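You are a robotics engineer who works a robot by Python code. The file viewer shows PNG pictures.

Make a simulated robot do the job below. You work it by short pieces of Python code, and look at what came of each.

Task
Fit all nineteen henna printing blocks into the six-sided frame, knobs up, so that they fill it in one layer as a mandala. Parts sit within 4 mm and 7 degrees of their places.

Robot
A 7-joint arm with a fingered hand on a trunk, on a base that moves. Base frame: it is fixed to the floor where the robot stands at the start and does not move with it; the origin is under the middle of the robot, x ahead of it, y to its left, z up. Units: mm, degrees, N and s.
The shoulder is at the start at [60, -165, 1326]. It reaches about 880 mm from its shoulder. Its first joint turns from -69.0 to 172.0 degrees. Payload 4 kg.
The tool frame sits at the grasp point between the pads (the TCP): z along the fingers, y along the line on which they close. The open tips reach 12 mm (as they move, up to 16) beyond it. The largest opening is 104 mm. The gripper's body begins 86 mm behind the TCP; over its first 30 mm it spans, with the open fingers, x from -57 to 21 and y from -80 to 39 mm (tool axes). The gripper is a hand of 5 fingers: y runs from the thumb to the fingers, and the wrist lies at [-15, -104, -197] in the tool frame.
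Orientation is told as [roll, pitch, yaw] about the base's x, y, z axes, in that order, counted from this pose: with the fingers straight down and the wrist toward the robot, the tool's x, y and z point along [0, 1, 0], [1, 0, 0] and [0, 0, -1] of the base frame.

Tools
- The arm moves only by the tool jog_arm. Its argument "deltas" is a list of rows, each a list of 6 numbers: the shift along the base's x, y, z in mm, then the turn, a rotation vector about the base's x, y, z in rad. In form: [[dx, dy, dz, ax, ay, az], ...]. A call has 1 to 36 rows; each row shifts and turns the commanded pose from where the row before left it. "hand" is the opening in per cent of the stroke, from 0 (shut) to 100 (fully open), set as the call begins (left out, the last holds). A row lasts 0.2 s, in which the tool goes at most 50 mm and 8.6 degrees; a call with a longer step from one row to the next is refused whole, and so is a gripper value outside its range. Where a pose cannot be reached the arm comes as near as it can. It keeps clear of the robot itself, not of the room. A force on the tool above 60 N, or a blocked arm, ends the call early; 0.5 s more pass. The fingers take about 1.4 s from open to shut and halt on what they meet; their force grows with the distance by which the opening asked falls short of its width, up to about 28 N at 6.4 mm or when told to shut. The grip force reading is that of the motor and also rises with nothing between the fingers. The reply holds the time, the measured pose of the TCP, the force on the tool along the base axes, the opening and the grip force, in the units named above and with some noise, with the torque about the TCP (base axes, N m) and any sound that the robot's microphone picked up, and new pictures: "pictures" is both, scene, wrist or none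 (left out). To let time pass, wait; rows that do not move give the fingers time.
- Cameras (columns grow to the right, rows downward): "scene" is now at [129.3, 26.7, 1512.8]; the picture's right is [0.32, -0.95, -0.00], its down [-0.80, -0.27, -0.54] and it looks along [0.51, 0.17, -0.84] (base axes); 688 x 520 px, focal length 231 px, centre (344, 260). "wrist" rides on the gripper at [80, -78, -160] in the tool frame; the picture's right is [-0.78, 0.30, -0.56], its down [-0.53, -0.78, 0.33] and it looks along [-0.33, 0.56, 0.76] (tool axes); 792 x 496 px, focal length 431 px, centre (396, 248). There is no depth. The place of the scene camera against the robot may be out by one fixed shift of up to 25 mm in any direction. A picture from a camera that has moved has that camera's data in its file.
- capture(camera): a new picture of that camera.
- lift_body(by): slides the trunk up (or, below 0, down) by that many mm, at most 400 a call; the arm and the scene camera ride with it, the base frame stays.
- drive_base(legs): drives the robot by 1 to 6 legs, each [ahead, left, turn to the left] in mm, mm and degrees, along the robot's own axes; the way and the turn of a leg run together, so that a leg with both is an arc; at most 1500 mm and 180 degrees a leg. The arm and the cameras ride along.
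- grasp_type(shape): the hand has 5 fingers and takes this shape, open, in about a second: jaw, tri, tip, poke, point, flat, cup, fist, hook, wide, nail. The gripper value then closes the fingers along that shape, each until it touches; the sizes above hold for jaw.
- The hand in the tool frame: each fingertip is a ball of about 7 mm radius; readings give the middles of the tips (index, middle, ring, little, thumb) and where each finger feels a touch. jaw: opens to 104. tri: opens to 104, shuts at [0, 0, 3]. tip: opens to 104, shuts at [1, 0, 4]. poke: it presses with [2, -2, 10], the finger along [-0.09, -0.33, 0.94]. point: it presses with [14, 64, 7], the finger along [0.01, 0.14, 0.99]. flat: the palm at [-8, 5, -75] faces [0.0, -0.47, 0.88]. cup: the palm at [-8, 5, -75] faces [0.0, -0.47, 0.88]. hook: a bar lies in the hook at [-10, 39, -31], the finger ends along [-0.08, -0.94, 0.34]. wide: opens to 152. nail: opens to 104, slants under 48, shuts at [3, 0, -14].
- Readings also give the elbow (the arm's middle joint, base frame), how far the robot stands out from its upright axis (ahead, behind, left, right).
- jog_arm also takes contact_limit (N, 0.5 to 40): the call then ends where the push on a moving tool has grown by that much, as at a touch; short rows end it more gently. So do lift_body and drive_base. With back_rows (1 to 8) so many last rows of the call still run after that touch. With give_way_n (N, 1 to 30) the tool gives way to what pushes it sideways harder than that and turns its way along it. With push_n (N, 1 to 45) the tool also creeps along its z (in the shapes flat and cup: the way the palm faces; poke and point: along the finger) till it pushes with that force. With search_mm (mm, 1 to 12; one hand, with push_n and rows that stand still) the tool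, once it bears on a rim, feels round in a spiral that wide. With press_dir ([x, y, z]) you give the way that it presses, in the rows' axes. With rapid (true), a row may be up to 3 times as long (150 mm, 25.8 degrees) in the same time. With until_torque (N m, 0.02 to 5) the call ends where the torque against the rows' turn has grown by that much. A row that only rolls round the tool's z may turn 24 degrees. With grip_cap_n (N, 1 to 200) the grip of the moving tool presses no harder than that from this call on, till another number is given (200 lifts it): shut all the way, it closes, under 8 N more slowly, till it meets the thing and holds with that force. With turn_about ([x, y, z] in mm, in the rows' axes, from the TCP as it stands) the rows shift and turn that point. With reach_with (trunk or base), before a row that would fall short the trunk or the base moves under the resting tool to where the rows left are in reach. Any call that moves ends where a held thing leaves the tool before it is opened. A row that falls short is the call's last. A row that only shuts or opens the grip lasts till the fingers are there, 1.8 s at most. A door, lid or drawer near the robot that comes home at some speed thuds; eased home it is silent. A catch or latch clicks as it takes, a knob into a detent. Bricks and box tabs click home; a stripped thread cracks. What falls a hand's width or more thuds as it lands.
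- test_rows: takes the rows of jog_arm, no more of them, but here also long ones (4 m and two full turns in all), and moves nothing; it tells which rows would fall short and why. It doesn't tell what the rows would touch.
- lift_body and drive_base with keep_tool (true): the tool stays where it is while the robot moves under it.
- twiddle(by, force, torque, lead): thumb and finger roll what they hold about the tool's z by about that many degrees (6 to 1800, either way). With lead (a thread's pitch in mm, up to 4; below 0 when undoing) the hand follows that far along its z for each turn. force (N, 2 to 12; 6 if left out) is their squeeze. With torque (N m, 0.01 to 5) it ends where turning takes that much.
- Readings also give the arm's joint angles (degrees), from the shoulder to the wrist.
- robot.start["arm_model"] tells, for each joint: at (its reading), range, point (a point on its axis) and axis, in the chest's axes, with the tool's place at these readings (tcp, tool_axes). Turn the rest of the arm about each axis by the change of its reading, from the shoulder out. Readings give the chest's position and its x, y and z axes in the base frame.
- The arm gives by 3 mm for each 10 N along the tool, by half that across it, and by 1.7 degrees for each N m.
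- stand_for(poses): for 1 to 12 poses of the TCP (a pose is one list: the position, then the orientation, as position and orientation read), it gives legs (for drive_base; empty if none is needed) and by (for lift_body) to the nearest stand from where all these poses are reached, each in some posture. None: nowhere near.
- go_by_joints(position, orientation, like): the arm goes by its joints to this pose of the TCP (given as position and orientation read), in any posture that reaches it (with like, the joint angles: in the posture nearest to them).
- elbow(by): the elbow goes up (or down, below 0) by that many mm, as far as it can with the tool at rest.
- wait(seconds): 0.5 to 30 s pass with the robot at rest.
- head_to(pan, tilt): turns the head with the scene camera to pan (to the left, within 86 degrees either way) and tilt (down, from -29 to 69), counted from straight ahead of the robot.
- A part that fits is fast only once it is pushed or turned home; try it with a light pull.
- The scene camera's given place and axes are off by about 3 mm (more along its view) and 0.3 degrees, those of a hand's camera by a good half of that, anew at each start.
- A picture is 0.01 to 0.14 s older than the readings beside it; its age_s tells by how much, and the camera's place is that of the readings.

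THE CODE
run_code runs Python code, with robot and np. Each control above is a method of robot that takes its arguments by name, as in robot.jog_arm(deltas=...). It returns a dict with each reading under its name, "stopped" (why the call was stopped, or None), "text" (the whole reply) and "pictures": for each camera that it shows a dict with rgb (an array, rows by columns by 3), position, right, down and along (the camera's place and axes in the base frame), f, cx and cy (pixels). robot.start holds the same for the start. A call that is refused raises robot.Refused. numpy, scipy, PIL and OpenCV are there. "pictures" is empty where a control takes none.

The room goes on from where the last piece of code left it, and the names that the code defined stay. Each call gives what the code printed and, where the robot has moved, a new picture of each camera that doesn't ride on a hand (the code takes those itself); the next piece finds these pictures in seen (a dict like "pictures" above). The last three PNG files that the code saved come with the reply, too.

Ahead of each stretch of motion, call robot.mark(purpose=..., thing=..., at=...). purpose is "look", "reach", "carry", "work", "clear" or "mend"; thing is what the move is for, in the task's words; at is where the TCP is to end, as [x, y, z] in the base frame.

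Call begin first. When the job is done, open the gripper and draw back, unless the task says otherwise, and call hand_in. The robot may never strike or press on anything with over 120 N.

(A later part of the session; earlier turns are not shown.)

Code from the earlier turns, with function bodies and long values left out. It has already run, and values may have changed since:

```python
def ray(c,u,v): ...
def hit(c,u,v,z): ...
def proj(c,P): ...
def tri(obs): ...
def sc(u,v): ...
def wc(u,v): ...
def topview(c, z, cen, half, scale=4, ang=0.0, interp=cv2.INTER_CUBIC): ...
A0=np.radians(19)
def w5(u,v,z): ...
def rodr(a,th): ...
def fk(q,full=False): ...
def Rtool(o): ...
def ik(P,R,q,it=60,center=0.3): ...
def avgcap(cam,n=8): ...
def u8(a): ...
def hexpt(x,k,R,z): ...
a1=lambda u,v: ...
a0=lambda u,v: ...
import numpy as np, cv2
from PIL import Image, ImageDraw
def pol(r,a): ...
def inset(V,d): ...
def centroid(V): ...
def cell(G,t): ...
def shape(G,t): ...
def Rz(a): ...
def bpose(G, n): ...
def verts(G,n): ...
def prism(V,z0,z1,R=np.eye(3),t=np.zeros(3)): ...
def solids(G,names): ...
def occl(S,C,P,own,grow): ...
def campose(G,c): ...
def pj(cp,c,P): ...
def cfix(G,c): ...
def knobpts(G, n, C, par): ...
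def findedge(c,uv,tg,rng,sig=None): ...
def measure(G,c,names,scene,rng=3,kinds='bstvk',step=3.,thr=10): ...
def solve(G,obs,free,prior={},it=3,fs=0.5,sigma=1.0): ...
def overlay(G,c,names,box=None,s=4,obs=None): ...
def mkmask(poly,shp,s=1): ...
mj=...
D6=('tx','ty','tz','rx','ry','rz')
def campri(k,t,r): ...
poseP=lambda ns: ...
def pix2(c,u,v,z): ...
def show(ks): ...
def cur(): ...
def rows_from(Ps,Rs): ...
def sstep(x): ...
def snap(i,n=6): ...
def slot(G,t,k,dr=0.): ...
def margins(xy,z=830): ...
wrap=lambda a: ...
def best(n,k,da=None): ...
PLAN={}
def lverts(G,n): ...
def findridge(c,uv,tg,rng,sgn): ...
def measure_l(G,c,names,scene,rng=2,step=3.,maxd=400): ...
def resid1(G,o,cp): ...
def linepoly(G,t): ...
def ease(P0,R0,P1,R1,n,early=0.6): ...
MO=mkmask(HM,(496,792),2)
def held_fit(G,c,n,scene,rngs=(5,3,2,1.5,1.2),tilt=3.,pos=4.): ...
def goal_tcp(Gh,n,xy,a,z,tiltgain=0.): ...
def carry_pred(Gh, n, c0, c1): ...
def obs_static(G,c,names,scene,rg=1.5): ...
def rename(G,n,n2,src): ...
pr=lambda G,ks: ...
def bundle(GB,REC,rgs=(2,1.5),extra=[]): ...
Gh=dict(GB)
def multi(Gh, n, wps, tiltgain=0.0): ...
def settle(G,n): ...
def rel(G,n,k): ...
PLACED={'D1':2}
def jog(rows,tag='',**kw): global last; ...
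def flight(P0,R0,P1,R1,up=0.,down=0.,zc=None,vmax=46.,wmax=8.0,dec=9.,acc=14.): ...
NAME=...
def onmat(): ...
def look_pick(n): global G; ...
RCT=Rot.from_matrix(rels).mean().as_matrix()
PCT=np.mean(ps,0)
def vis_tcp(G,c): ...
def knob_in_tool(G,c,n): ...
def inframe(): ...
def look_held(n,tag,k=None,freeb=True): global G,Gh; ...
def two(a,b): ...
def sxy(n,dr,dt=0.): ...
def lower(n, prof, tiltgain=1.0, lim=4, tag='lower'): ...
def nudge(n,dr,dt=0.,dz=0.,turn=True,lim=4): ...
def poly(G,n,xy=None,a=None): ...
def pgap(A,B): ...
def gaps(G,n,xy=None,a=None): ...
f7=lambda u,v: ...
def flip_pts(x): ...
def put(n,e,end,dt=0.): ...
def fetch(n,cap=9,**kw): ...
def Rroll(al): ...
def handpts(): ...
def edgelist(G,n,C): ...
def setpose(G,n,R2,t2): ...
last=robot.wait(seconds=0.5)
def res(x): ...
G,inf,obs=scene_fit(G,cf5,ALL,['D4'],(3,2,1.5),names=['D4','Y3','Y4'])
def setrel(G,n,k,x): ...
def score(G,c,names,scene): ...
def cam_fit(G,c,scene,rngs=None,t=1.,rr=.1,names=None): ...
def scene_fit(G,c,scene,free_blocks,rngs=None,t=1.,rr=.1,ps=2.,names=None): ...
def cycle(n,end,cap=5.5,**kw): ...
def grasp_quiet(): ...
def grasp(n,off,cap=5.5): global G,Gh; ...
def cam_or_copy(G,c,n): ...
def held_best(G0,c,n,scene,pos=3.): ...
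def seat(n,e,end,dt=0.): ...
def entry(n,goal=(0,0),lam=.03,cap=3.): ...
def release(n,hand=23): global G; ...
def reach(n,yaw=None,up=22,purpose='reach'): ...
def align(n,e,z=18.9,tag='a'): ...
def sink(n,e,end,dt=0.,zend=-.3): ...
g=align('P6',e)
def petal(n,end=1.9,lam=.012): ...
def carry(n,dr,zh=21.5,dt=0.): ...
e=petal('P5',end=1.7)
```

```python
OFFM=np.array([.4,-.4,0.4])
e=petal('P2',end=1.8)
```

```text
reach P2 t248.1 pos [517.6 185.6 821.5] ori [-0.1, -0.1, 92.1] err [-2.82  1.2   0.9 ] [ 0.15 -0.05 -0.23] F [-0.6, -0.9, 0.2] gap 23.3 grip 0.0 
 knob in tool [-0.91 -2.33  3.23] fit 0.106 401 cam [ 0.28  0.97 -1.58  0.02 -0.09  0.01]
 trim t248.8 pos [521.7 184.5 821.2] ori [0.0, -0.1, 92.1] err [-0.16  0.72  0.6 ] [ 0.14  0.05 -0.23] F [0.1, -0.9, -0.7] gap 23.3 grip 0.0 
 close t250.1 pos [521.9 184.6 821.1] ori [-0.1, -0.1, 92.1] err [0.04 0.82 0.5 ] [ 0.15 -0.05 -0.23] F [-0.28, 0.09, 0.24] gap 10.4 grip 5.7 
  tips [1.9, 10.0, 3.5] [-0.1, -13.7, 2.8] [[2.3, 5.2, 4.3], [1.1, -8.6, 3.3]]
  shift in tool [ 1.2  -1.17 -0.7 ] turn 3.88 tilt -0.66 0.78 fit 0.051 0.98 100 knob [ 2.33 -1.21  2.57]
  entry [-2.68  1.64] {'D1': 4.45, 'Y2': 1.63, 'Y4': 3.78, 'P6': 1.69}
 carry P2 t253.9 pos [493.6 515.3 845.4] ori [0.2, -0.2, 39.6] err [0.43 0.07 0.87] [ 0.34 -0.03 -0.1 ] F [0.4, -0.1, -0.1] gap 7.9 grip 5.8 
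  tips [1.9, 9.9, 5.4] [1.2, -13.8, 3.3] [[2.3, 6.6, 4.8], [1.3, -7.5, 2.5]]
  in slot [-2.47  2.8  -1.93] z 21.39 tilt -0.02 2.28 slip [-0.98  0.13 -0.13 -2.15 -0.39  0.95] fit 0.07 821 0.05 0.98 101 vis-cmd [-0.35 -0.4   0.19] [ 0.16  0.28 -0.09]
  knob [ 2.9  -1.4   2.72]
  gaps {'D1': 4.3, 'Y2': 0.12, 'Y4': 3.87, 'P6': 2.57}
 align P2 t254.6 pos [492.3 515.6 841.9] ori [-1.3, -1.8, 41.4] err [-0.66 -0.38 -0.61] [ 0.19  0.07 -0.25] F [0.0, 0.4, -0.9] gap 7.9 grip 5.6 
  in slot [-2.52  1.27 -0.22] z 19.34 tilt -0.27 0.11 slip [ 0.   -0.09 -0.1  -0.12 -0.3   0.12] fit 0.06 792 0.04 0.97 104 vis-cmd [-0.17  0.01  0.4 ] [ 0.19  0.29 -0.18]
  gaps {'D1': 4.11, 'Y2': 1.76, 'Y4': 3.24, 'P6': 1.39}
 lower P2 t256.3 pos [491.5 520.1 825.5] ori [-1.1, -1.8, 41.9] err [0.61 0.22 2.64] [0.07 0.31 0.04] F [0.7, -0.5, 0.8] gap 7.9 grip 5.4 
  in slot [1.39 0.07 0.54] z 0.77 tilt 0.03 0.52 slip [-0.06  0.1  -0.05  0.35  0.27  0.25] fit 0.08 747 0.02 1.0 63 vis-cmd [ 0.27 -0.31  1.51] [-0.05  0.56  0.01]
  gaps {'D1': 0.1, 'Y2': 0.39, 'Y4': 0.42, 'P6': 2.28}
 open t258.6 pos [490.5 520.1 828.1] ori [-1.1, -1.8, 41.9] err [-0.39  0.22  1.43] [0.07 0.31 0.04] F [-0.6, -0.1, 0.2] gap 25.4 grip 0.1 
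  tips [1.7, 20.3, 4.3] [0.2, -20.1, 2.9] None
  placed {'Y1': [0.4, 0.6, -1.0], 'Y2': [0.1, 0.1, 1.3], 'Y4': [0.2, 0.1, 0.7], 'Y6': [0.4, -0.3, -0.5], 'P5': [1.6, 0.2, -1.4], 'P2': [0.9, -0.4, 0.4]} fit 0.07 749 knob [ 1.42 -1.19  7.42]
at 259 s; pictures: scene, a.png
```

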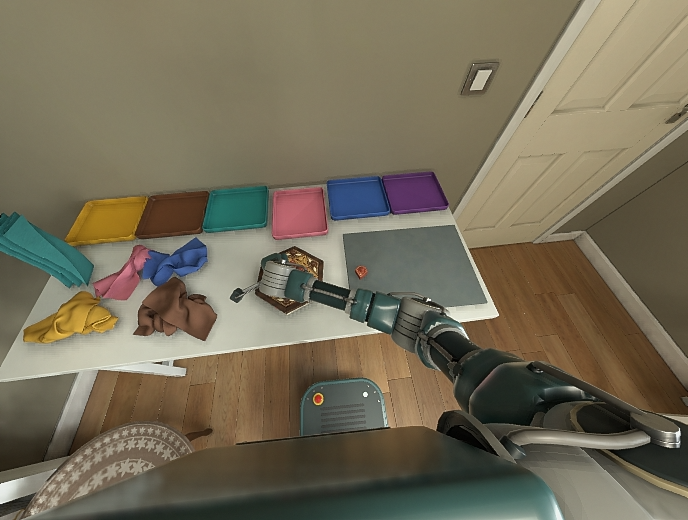

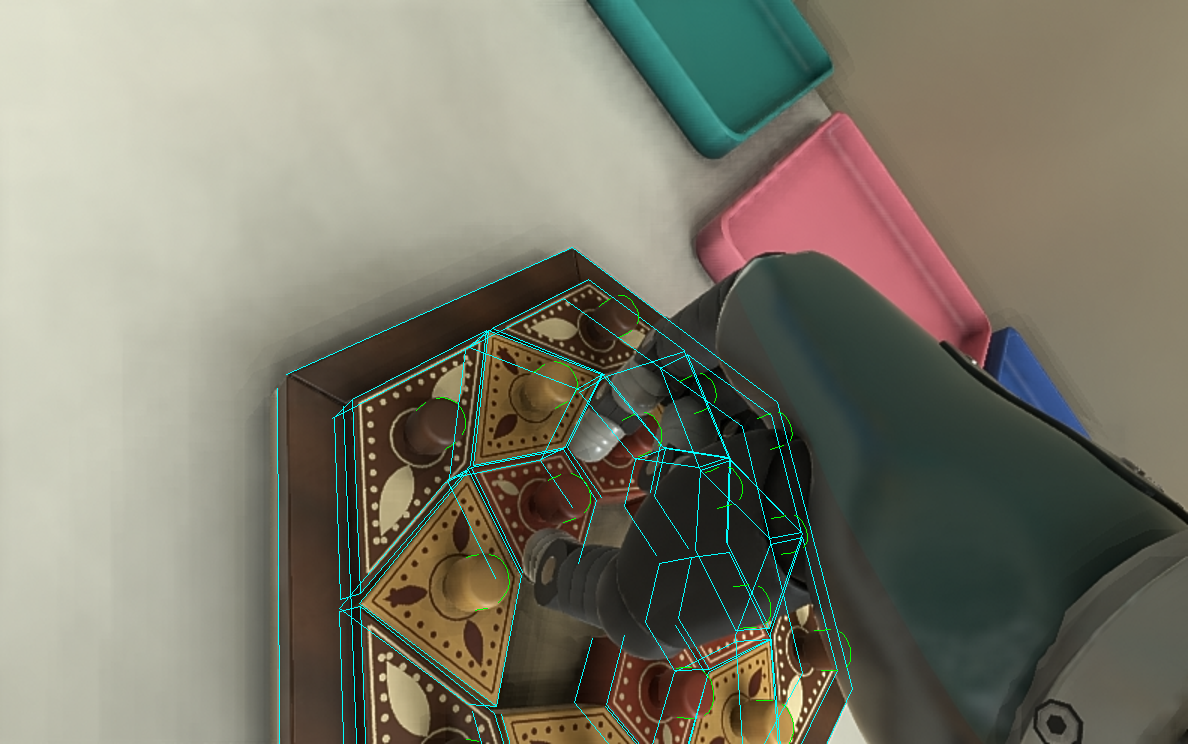

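```python
e=petal('P1',end=1.7)
```

```text
reach P1 t261.6 pos [593.3 267.5 819.8] ori [0.1, -0.1, 31.8] err [-0.95  1.25 -0.8 ] [ 0.27  0.26 -0.17] F [-0.5, 0.3, 0.3] gap 25.4 grip 0.0 
 knob in tool [-0.93 -0.69  3.28] fit 0.14 428 cam [-0.95  0.83  1.31 -0.17  0.    0.04]
 trim t262.1 pos [595.3 265.3 820.7] ori [0.1, -0.1, 31.8] err [0.16 0.18 0.1 ] [ 0.27  0.26 -0.17] F [0.5, 0.6, 0.4] gap 25.4 grip 0.1 
 close t263.6 pos [595.4 265.4 820.7] ori [0.1, -0.1, 31.8] err [0.26 0.28 0.1 ] [ 0.27  0.26 -0.17] F [0.06, -0.05, 0.18] gap 8.7 grip 5.2 
  tips [0.9, 11.9, 3.5] [0.2, -11.3, 3.1] [[0.6, 6.7, 3.4], [1.7, -7.1, 3.0]]
  shift in tool [ 0.23  1.42 -0.2 ] turn 0.59 tilt -0.39 0.66 fit 0.061 0.99 96 knob [1.41 0.67 3.45]
  entry [-0.99  0.19] {'D2': 2.48, 'Y1': 1.82, 'Y2': 1.43, 'P5': 1.36, 'P2': 1.65}
 carry P1 t267.0 pos [479.4 481.3 848.6] ori [-0.1, 0.0, 39.1] err [0.   0.43 3.58] [ 0.01  0.25 -0.35] F [-0.2, 0.1, -1.6] gap 8.6 grip 5.8 
  tips [0.9, 11.9, 3.5] [0.2, -11.3, 3.1] [[1.0, 7.0, 4.2], [1.1, -6.1, 2.8]]
  in slot [-0.66  0.45 -0.06] z 23.79 tilt -1.08 1.04 slip [-0.21 -0.16 -0.1   0.13 -0.49  0.46] fit 0.07 929 0.08 0.99 77 vis-cmd [0.04 0.4  2.96] [-0.07  0.31 -0.28]
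  knob [1.46 0.72 3.55]
  gaps {'D2': 2.19, 'Y1': 1.32, 'Y2': 1.54, 'P5': 1.11, 'P2': 2.08}
 align P1 t267.9 pos [479.6 480.8 843. ] ori [0.3, -1.5, 39.2] err [0.52 0.19 2.58] [ 0.19  0.38 -0.3 ] F [0.1, 0.0, 0.7] gap 8.6 grip 5.9 
  in slot [-1.32  0.99 -0.02] z 18.53 tilt -0.47 0.33 slip [-0.14 -0.17  0.11 -0.   -0.52  0.21] fit 0.07 919 0.09 0.99 100 vis-cmd [ 0.75 -0.15  2.18] [-0.02  0.43 -0.29]
  gaps {'D2': 2.98, 'Y1': 1.37, 'Y2': 2.35, 'P5': 0.28, 'P2': 2.18}
CHECK align
at 268 s; pictures: scene, a.png
```

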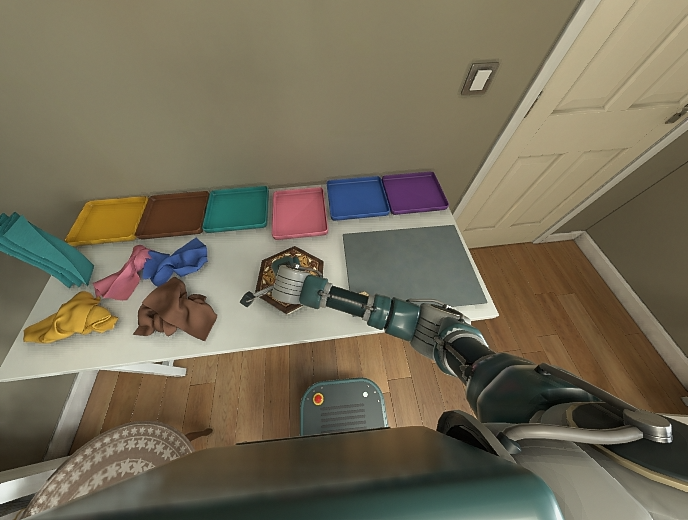

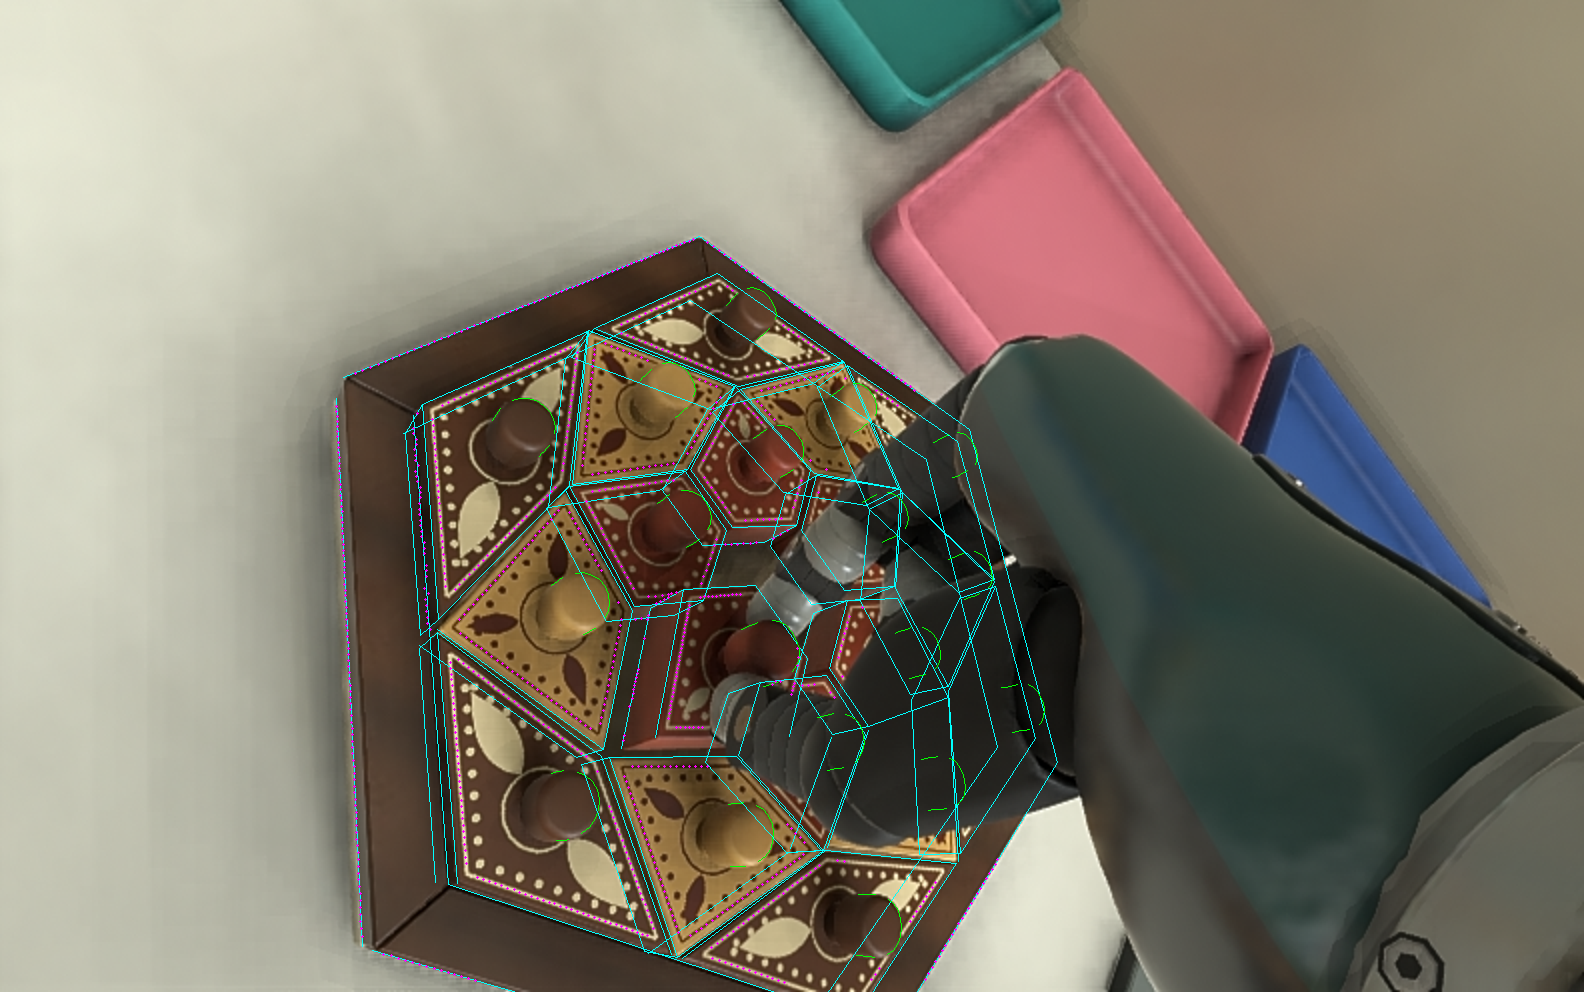

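```python
n='P1';z0=Gh[n+'.z']-G['zf']
r=lower(n,[(-.5,-.15,z0-.3),(-.5,-.15,z0-2.5),(-.5,0,z0-6.5),(-.4,0,z0-11),(.2,0,4.),(1.2,0,1.5),(1.7,0,.4),(1.7,0,-.4)])
c3,o3=look_held(n,'p');print('  gaps',gaps(Gh,n))
x,z=rel(Gh,n,3),Gh[n+'.z']-G['zf']
overlay(Gh,c3,inframe()+[n],None,1.5).save('a.png')
if z<1.1 and x[0]>.4 and abs(x[1])<1.3 and abs(x[2])<3:
    c4,o4=release(n);overlay(G,c4,inframe(),None,1.5).save('a.png')
```

```text
lower P1 t269.7 pos [476.9 481.9 824. ] ori [0.5, -2.2, 39.1] err [1.16 1.27 2.52] [ 0.32  0.3  -0.41] F [0.6, -0.7, 2.0] gap 8.8 grip 5.7 
  in slot [ 1.24 -0.13  0.19] z -0.55 tilt 0.01 0.25 slip [ 0.64 -0.24  0.03  0.18 -0.29  0.25] fit 0.07 897 0.04 0.98 57 vis-cmd [0.54 0.16 1.98] [ 0.28  0.44 -0.27]
  gaps {'D2': 0.4, 'Y1': 0.7, 'Y2': 0.41, 'P5': 2.64, 'P2': 2.4}
 open t272.0 pos [476.8 480.5 827.1] ori [0.5, -2.0, 39.2] err [-0.31 -1.24  1.75] [ 0.2   0.46 -0.31] F [0.7, 0.1, 0.0] gap 25.6 grip 0.0 
  tips [0.2, 19.3, 2.8] [0.3, -19.9, 2.5] None
  placed {'Y5': [0.0, 0.3, 0.9], 'Y1': [0.3, 0.5, -0.4], 'Y2': [0.2, -0.0, 0.2], 'Y4': [0.1, 0.2, 0.7], 'P6': [1.3, 0.2, 1.4], 'P2': [1.0, -0.2, 0.4], 'P1': [1.4, -0.2, -0.1]} fit 0.07 905 knob [0.71 1.18 5.42]
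at 272 s; pictures: scene, a.png
```

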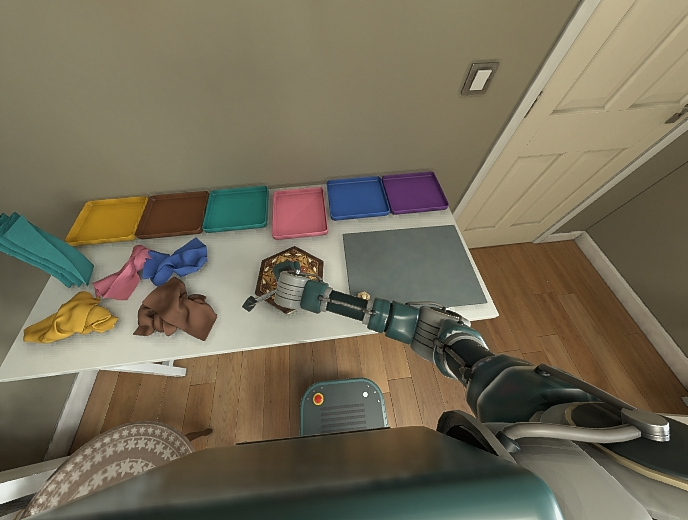

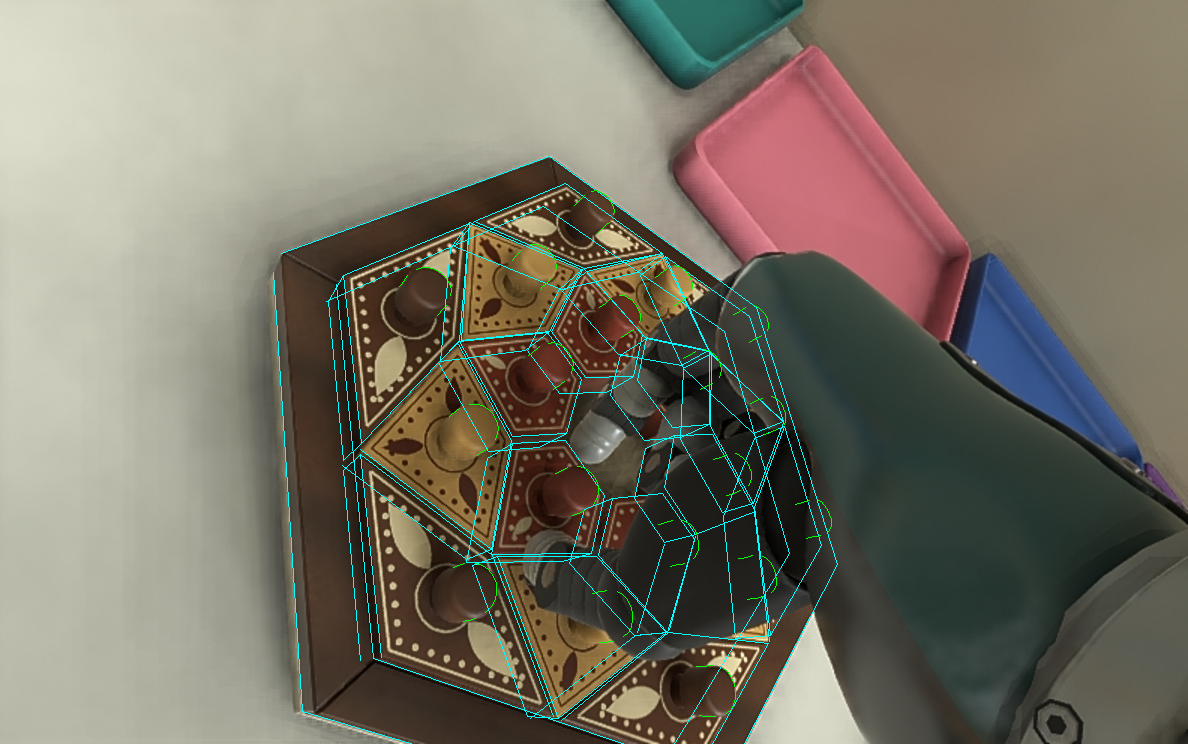

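```python
PLAN['H0']=(0,61.);n='H0';pr(G,poseP([n]))
OFFM=np.array([.1,.3,0.4])
c,off,obs=reach(n)
assert abs(off[0])<4 and abs(off[1])<4
grasp(n,off,5.5)
assert last['finger_gap']>5 and last['gripper_force']>2
e=np.array([0.,0.]);print(gaps(G,n,*sxy(n,0,0)))
c2,o2=carry(n,0.,zh=20.5);print(gaps(Gh,n))
overlay(Gh,c2,inframe()+[n],None,2).save('a.png')
```

```text
{'H0.x': 500.17, 'H0.y': 239.54, 'H0.a': 30.64}
 reach H0 t274.8 pos [502.5 241.4 821.7] ori [-0.2, -0.2, 61.4] err [1.51 1.53 1.1 ] [0.09 0.22 0.08] F [0.5, 0.4, 0.8] gap 25.8 grip 0.1 
 knob in tool [-0.14 -1.3   4.04] fit 0.097 412 cam [ 0.4   0.48 -0.43  0.14 -0.1   0.07]
 trim t275.6 pos [500.9 240.5 820.7] ori [-0.3, -0.2, 61.3] err [-0.59  1.07  1.33] [ 0.04  0.13 -0.02] F [-0.7, 0.4, 0.0] gap 25.8 grip 0.0 
 close t277.1 pos [500.8 240.6 820.8] ori [-0.3, -0.2, 61.3] err [-0.69  1.17  1.43] [ 0.04  0.13 -0.02] F [-0.04, 0.05, -0.01] gap 10.4 grip 5.6 
  tips [0.7, 12.9, 4.2] [0.3, -10.7, 2.8] [[1.3, 7.9, 4.3], [0.3, -5.6, 3.4]]
  shift in tool [ 0.74  1.98 -0.8 ] turn 0.03 tilt -1.14 0.48 fit 0.041 0.98 106 knob [1.73 1.14 2.44]
{'P4': 2.44, 'P6': 2.29, 'P3': 2.32, 'P5': 2.53, 'P2': 2.16, 'P1': 2.62}
 carry H0 t280.5 pos [516.6 489.7 843.2] ori [-0.2, -0.3, 43.6] err [0.3  0.75 1.01] [0.22 0.11 0.09] F [0.1, -0.3, 0.1] gap 10.3 grip 5.0 
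  tips [0.7, 12.9, 4.2] [0.3, -10.7, 2.8] [[0.5, 8.1, 3.5], [1.5, -6.0, 3.0]]
  in slot [-1.22 -0.57 -0.06] z 19.62 tilt -1.87 1.85 slip [-0.46 -0.4  -0.07 -0.04 -1.    1.08] fit 0.07 1171 0.06 0.99 107 vis-cmd [-0.43  0.46  0.59] [0.11 0.14 0.04]
  knob [1.75 1.24 2.53]
{'P4': 3.72, 'P6': 3.47, 'P3': 2.51, 'P5': 1.42, 'P2': 2.11, 'P1': 1.42}
at 280 s; pictures: scene, a.png
```

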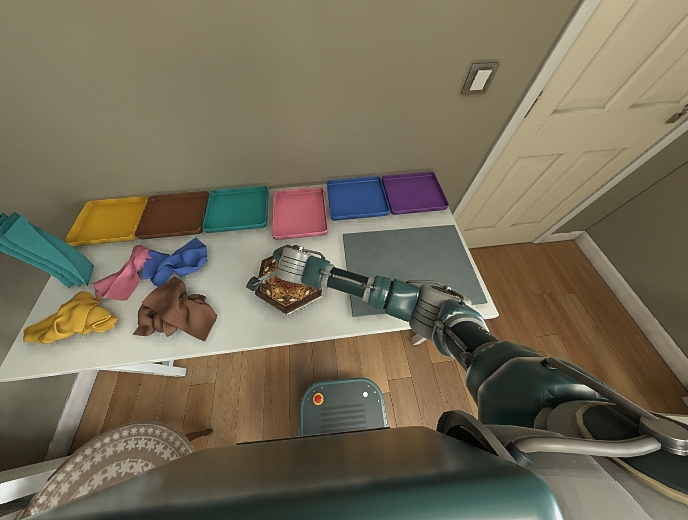

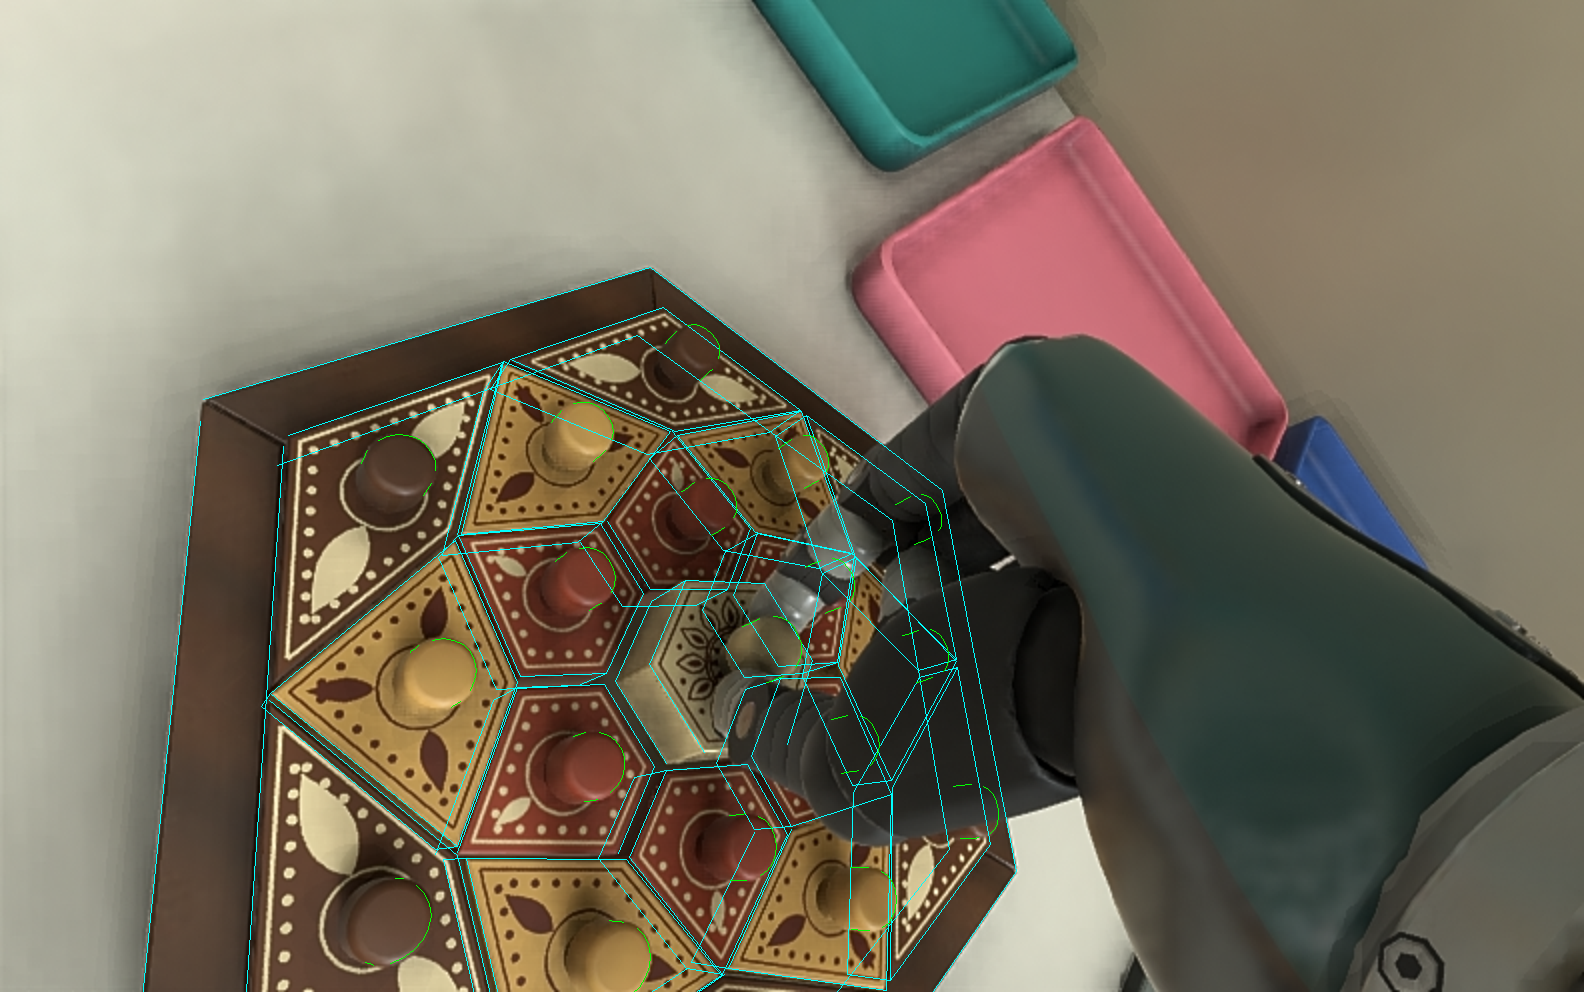

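```python
z0=Gh[n+'.z']-G['zf']
r=lower(n,[(-.2,-.1,z0-1),(0,0,z0-3.5),(0,0,z0-7.5),(0,0,z0-12),(0,0,3.5),(0,0,1.),(0,0,-.4)])
c3,o3=look_held(n,'p');print('  gaps',gaps(Gh,n))
x,z=rel(Gh,n,0),Gh[n+'.z']-G['zf']
overlay(Gh,c3,inframe()+[n],None,1.5).save('a.png')
if z<1.1 and np.linalg.norm(x[:2])<1.8 and abs(x[2])<3:
    c4,o4=release(n);overlay(G,c4,inframe(),None,1.5).save('a.png')
```

```text
lower H0 t282.5 pos [514.4 488.2 823.6] ori [0.0, -2.7, 43.5] err [-1.98 -0.59  1.43] [ 0.15  0.35 -0.06] F [0.5, -0.2, 0.1] gap 10.2 grip 5.2 
  in slot [-1.61 -0.68  1.08] z 0.66 tilt -0.11 0.28 slip [ 0.01 -0.22  0.04  1.12 -0.04 -0.  ] fit 0.07 1121 0.02 0.97 58 vis-cmd [-1.69 -0.3   1.58] [0.04 0.42 0.01]
  gaps {'P4': 4.31, 'P6': 3.86, 'P3': 2.29, 'P5': 1.0, 'P2': 2.06, 'P1': 0.94}
 open t284.7 pos [516.  491.2 826.9] ori [0.0, -2.7, 43.5] err [-1.54  1.3   0.85] [ 0.15  0.35 -0.06] F [-0.2, 0.1, -0.4] gap 22.7 grip 0.0 
  tips [0.3, 18.1, 3.7] [0.1, -19.8, 3.1] None
  placed {'Y5': [0.0, 0.3, 1.0], 'Y1': [0.6, 0.5, -0.5], 'Y2': [0.4, -0.0, 0.2], 'Y4': [0.2, 0.4, 0.7], 'Y6': [0.4, -0.3, -1.1], 'P6': [1.3, 0.3, 1.3], 'P5': [1.6, -0.0, -1.4], 'P2': [1.1, -0.1, 0.5], 'P1': [1.5, -0.2, -0.1], 'H0': [-1.3, -0.6, 0.9]} fit 0.07 1135 knob [ 0.63 -1.57  6.09]
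at 285 s; pictures: scene, a.png
```

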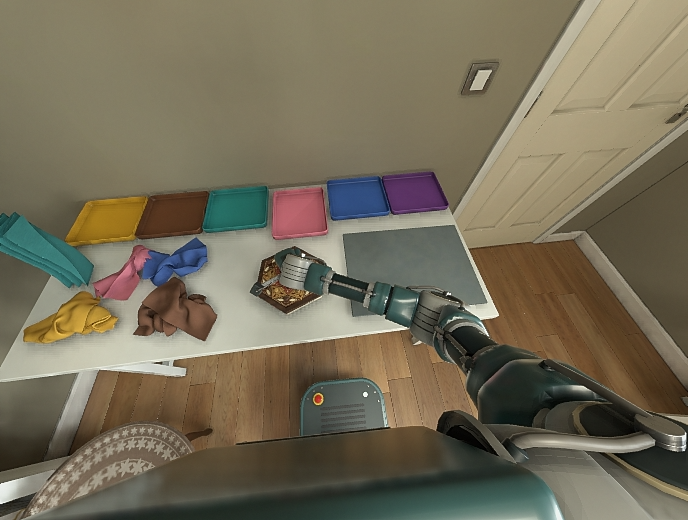

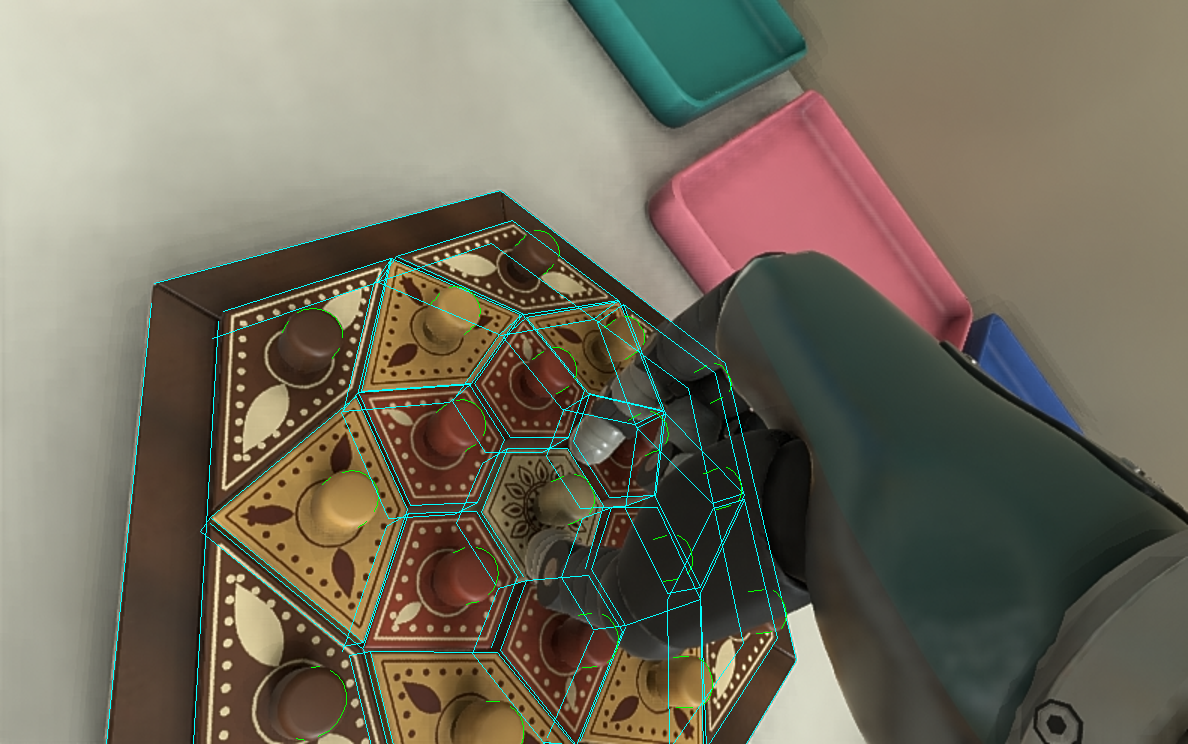

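```python
Pe=np.array([500.,365.,925.]);Re=Rtool([0,0,35])
fake=dict(c4);Rc=Re@RCT;fake.update(position=Pe+Re@PCT,right=Rc[:,0],down=Rc[:,1],along=Rc[:,2])
print(proj(fake,verts(G,'F')[6:12])*2)
robot.mark(purpose='clear',thing='six-sided frame with the printing blocks',at=[float(x) for x in Pe])
rows,Ps=flight(*cur(),Pe,Re,30,0,zc=925,dec=10,acc=11)
k=int(np.argmax(Ps[:,2]>855));print(Ps.round(),k)
print(robot.test_rows(deltas=rows)['text'].split('\n')[0])
jog(rows[:k],'up');jog(rows[k:],'away',hand=100)
cz=snap('end',10);cz['mask']=mj|MO
G,inf,obs=scene_fit(G,cz,inframe(),list(PLACED),ps=1.);print(inf['med'],inf['n'])
pr(G,['end.'+s for s in D6])
for m in sorted(PLACED):
    x=rel(G,m,PLACED[m]);G2=G|{'on_'+m:None,m+'.z':G['zf'],m+'.rx':0.,m+'.ry':0.}
    G2,i2,_=held_fit(G2,cz,m,inframe(),(1.5,1.2),tilt=1.,pos=1.)
    print(m,x,'dist',round(float(np.linalg.norm(x[:2])),1),'z',round(G2[m+'.z']-G['zf'],1),'tilt',round(G2[m+'.rx'],1),round(G2[m+'.ry'],1),i2['n'])
Image.fromarray(u8(cz['rgb'])).resize((1584,992),Image.BICUBIC).save('a.png')
Image.fromarray(u8(topview(cfix(G,cz),G['zf']+G['h'],(G['F.x'],G['F.y']),135,3.5,A0))).save('b.png')
```

```text
[[676.37 256.74]
 [394.97  83.09]
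 [ 26.5  174.85]
 [ 46.9  589.9 ]
 [506.22 737.76]
 [742.41 523.96]]
[[516. 491. 827.]
 [516. 491. 835.]
 [516. 491. 853.]
 [516. 488. 879.]
 [513. 470. 909.]
 [509. 435. 925.]
 [505. 405. 929.]
 [502. 383. 928.]
 [501. 370. 926.]
 [500. 365. 925.]] 3
every row is in reach
 up t285.9 pos [517.4 485.6 880.3] ori [0.0, -2.7, 43.5] err [ 0.21 -1.52  1.74] [0.19 0.3  0.13] F [0.5, -0.1, 0.2] gap 22.7 grip 0.0 
 away t287.5 pos [500.8 363.5 925.6] ori [0.0, -0.2, 34.9] err [-0.74 -0.2   1.45] [ 0.31  0.16 -0.17] F [0.5, -1.2, -0.7] gap 100.0 grip 0.0 
0.058436947697584375 1348
{'end.tx': -0.16, 'end.ty': 1.05, 'end.tz': -0.57, 'end.rx': -0.04, 'end.ry': 0.08, 'end.rz': 0.08}
D1 [-0.31 -0.36  0.  ] dist 0.5 z -0.1 tilt -0.0 -0.1 129
D2 [-0.12 -0.08 -0.02] dist 0.1 z 0.1 tilt 0.0 0.2 167
D3 [-0.23  0.01  0.19] dist 0.2 z 0.1 tilt 0.2 -0.3 94
D4 [-0.53  0.71  0.11] dist 0.9 z 0.0 tilt 0.1 -0.1 95
D5 [-0.18 -0.11  0.01] dist 0.2 z 0.0 tilt -0.0 -0.3 109
D6 [-0.09 -0.1  -0.01] dist 0.1 z 0.0 tilt 0.0 -0.2 142
H0 [-1.14 -0.5   0.56] dist 1.2 z 0.1 tilt -0.1 0.2 73
P1 [ 1.3  -0.41 -0.03] dist 1.4 z -0.1 tilt -0.2 -0.1 93
P2 [ 1.12 -0.31  0.35] dist 1.2 z -0.1 tilt -0.4 0.3 79
P3 [ 1.33 -0.46 -1.47] dist 1.4 z 0.0 tilt -0.0 0.3 68
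P4 [1.4  0.62 0.99] dist 1.5 z -0.0 tilt 0.1 -0.0 61
P5 [ 1.38  0.05 -1.32] dist 1.4 z -0.1 tilt 0.1 0.1 80
P6 [1.49 0.19 1.23] dist 1.5 z -0.0 tilt 0.0 0.0 66
Y1 [ 0.26  0.35 -0.51] dist 0.4 z -0.1 tilt -0.4 0.4 126
Y2 [ 0.24 -0.19  0.21] dist 0.3 z -0.2 tilt -0.2 0.1 128
Y3 [0.12 1.17 0.17] dist 1.2 z -0.1 tilt -0.1 0.4 78
Y4 [0.21 0.25 0.6 ] dist 0.3 z -0.2 tilt -0.4 -0.0 96
Y5 [0.17 0.37 0.95] dist 0.4 z -0.1 tilt -0.4 0.3 71
Y6 [ 0.29 -0.12 -0.94] dist 0.3 z -0.1 tilt -0.0 0.2 101
at 288 s; pictures: scene, a.png, b.png
```

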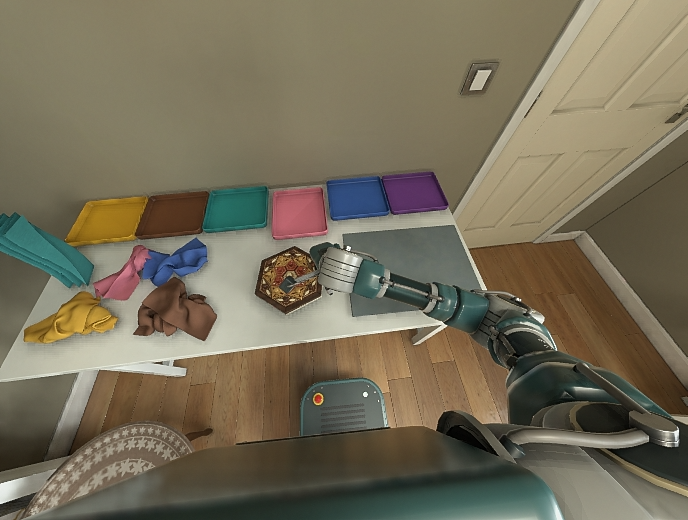

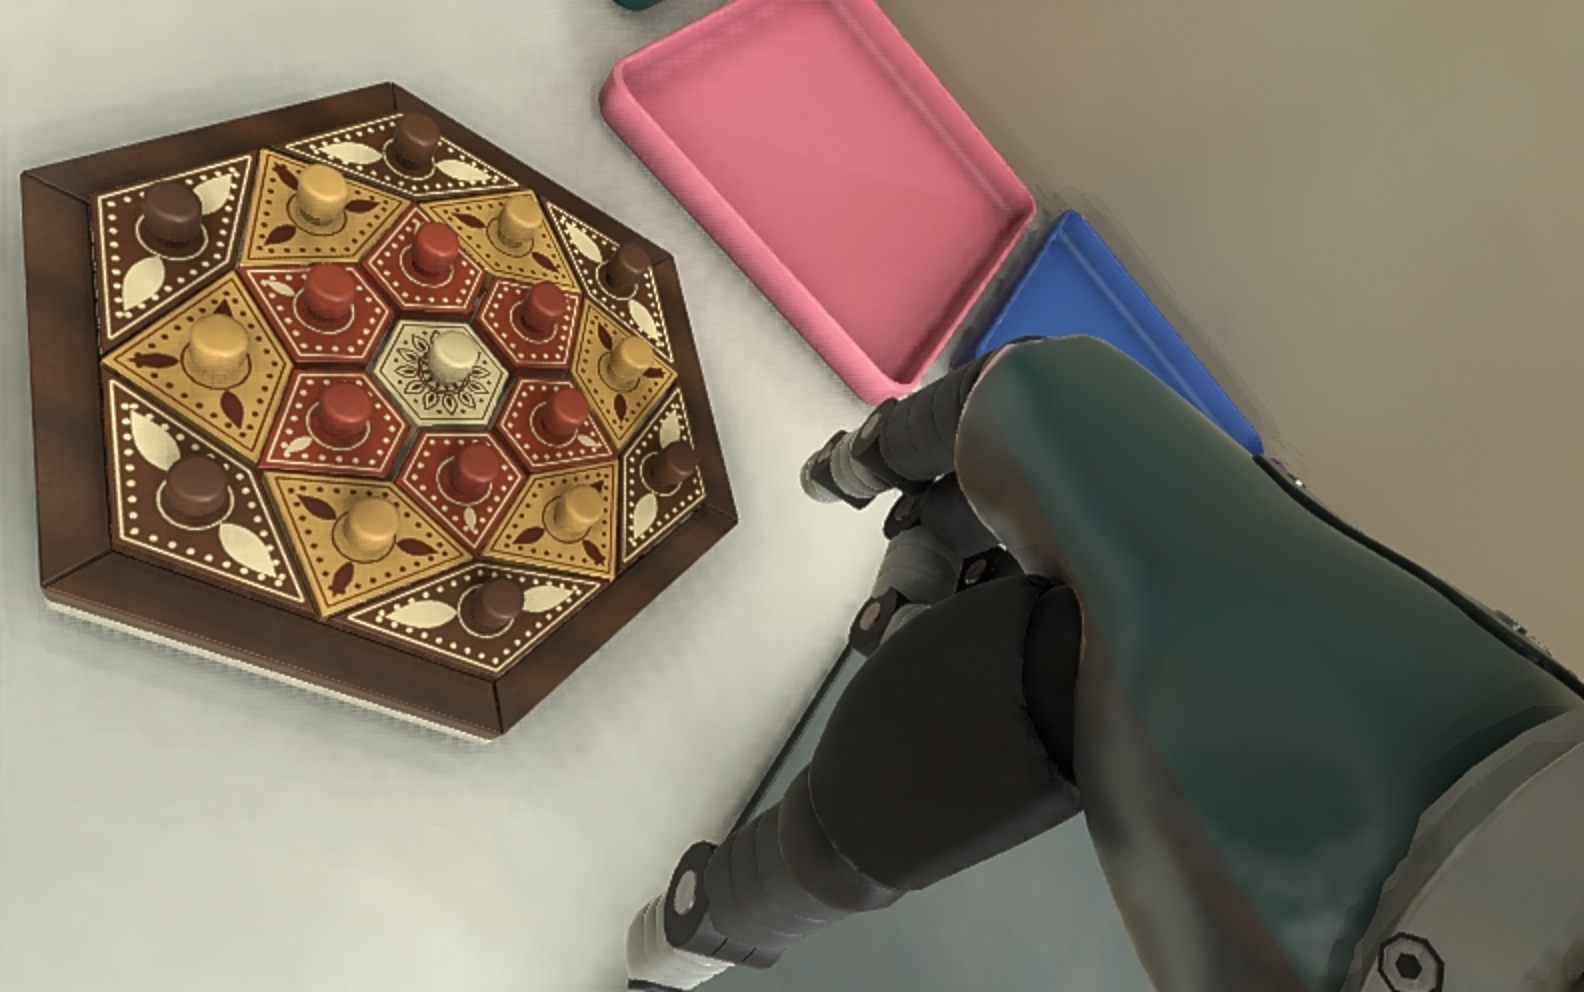

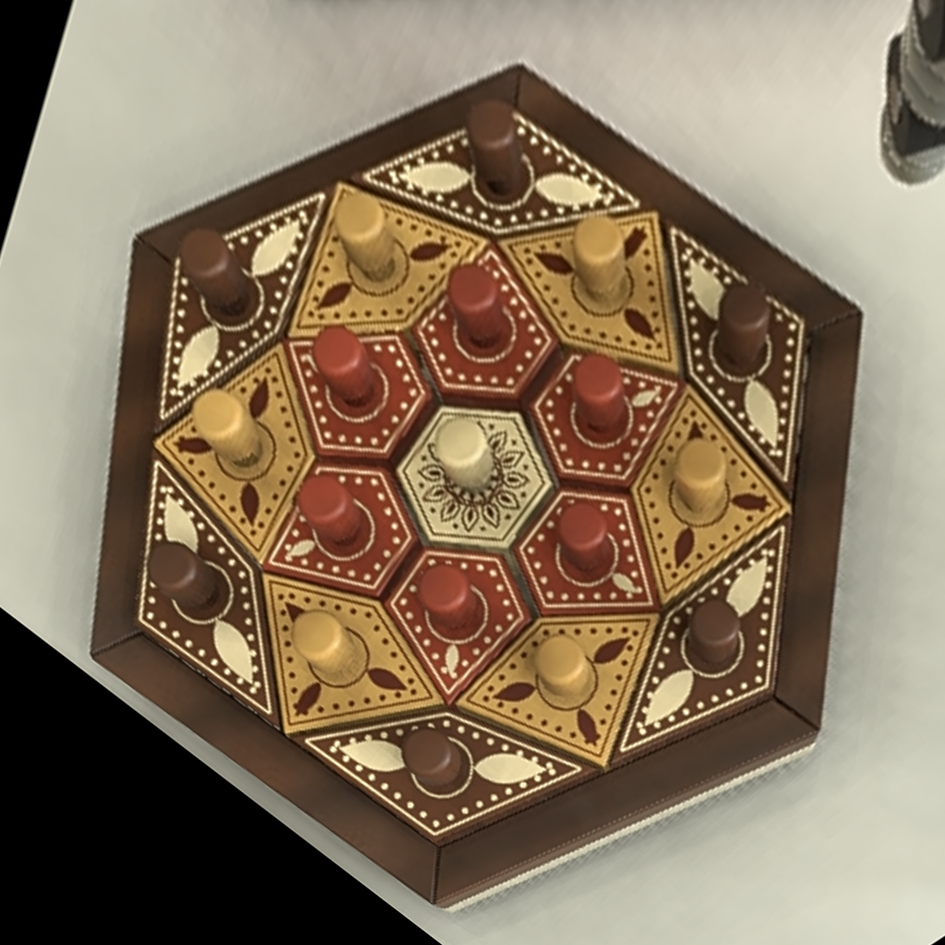

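Request:
hand_in()

```text
Handed in.
```

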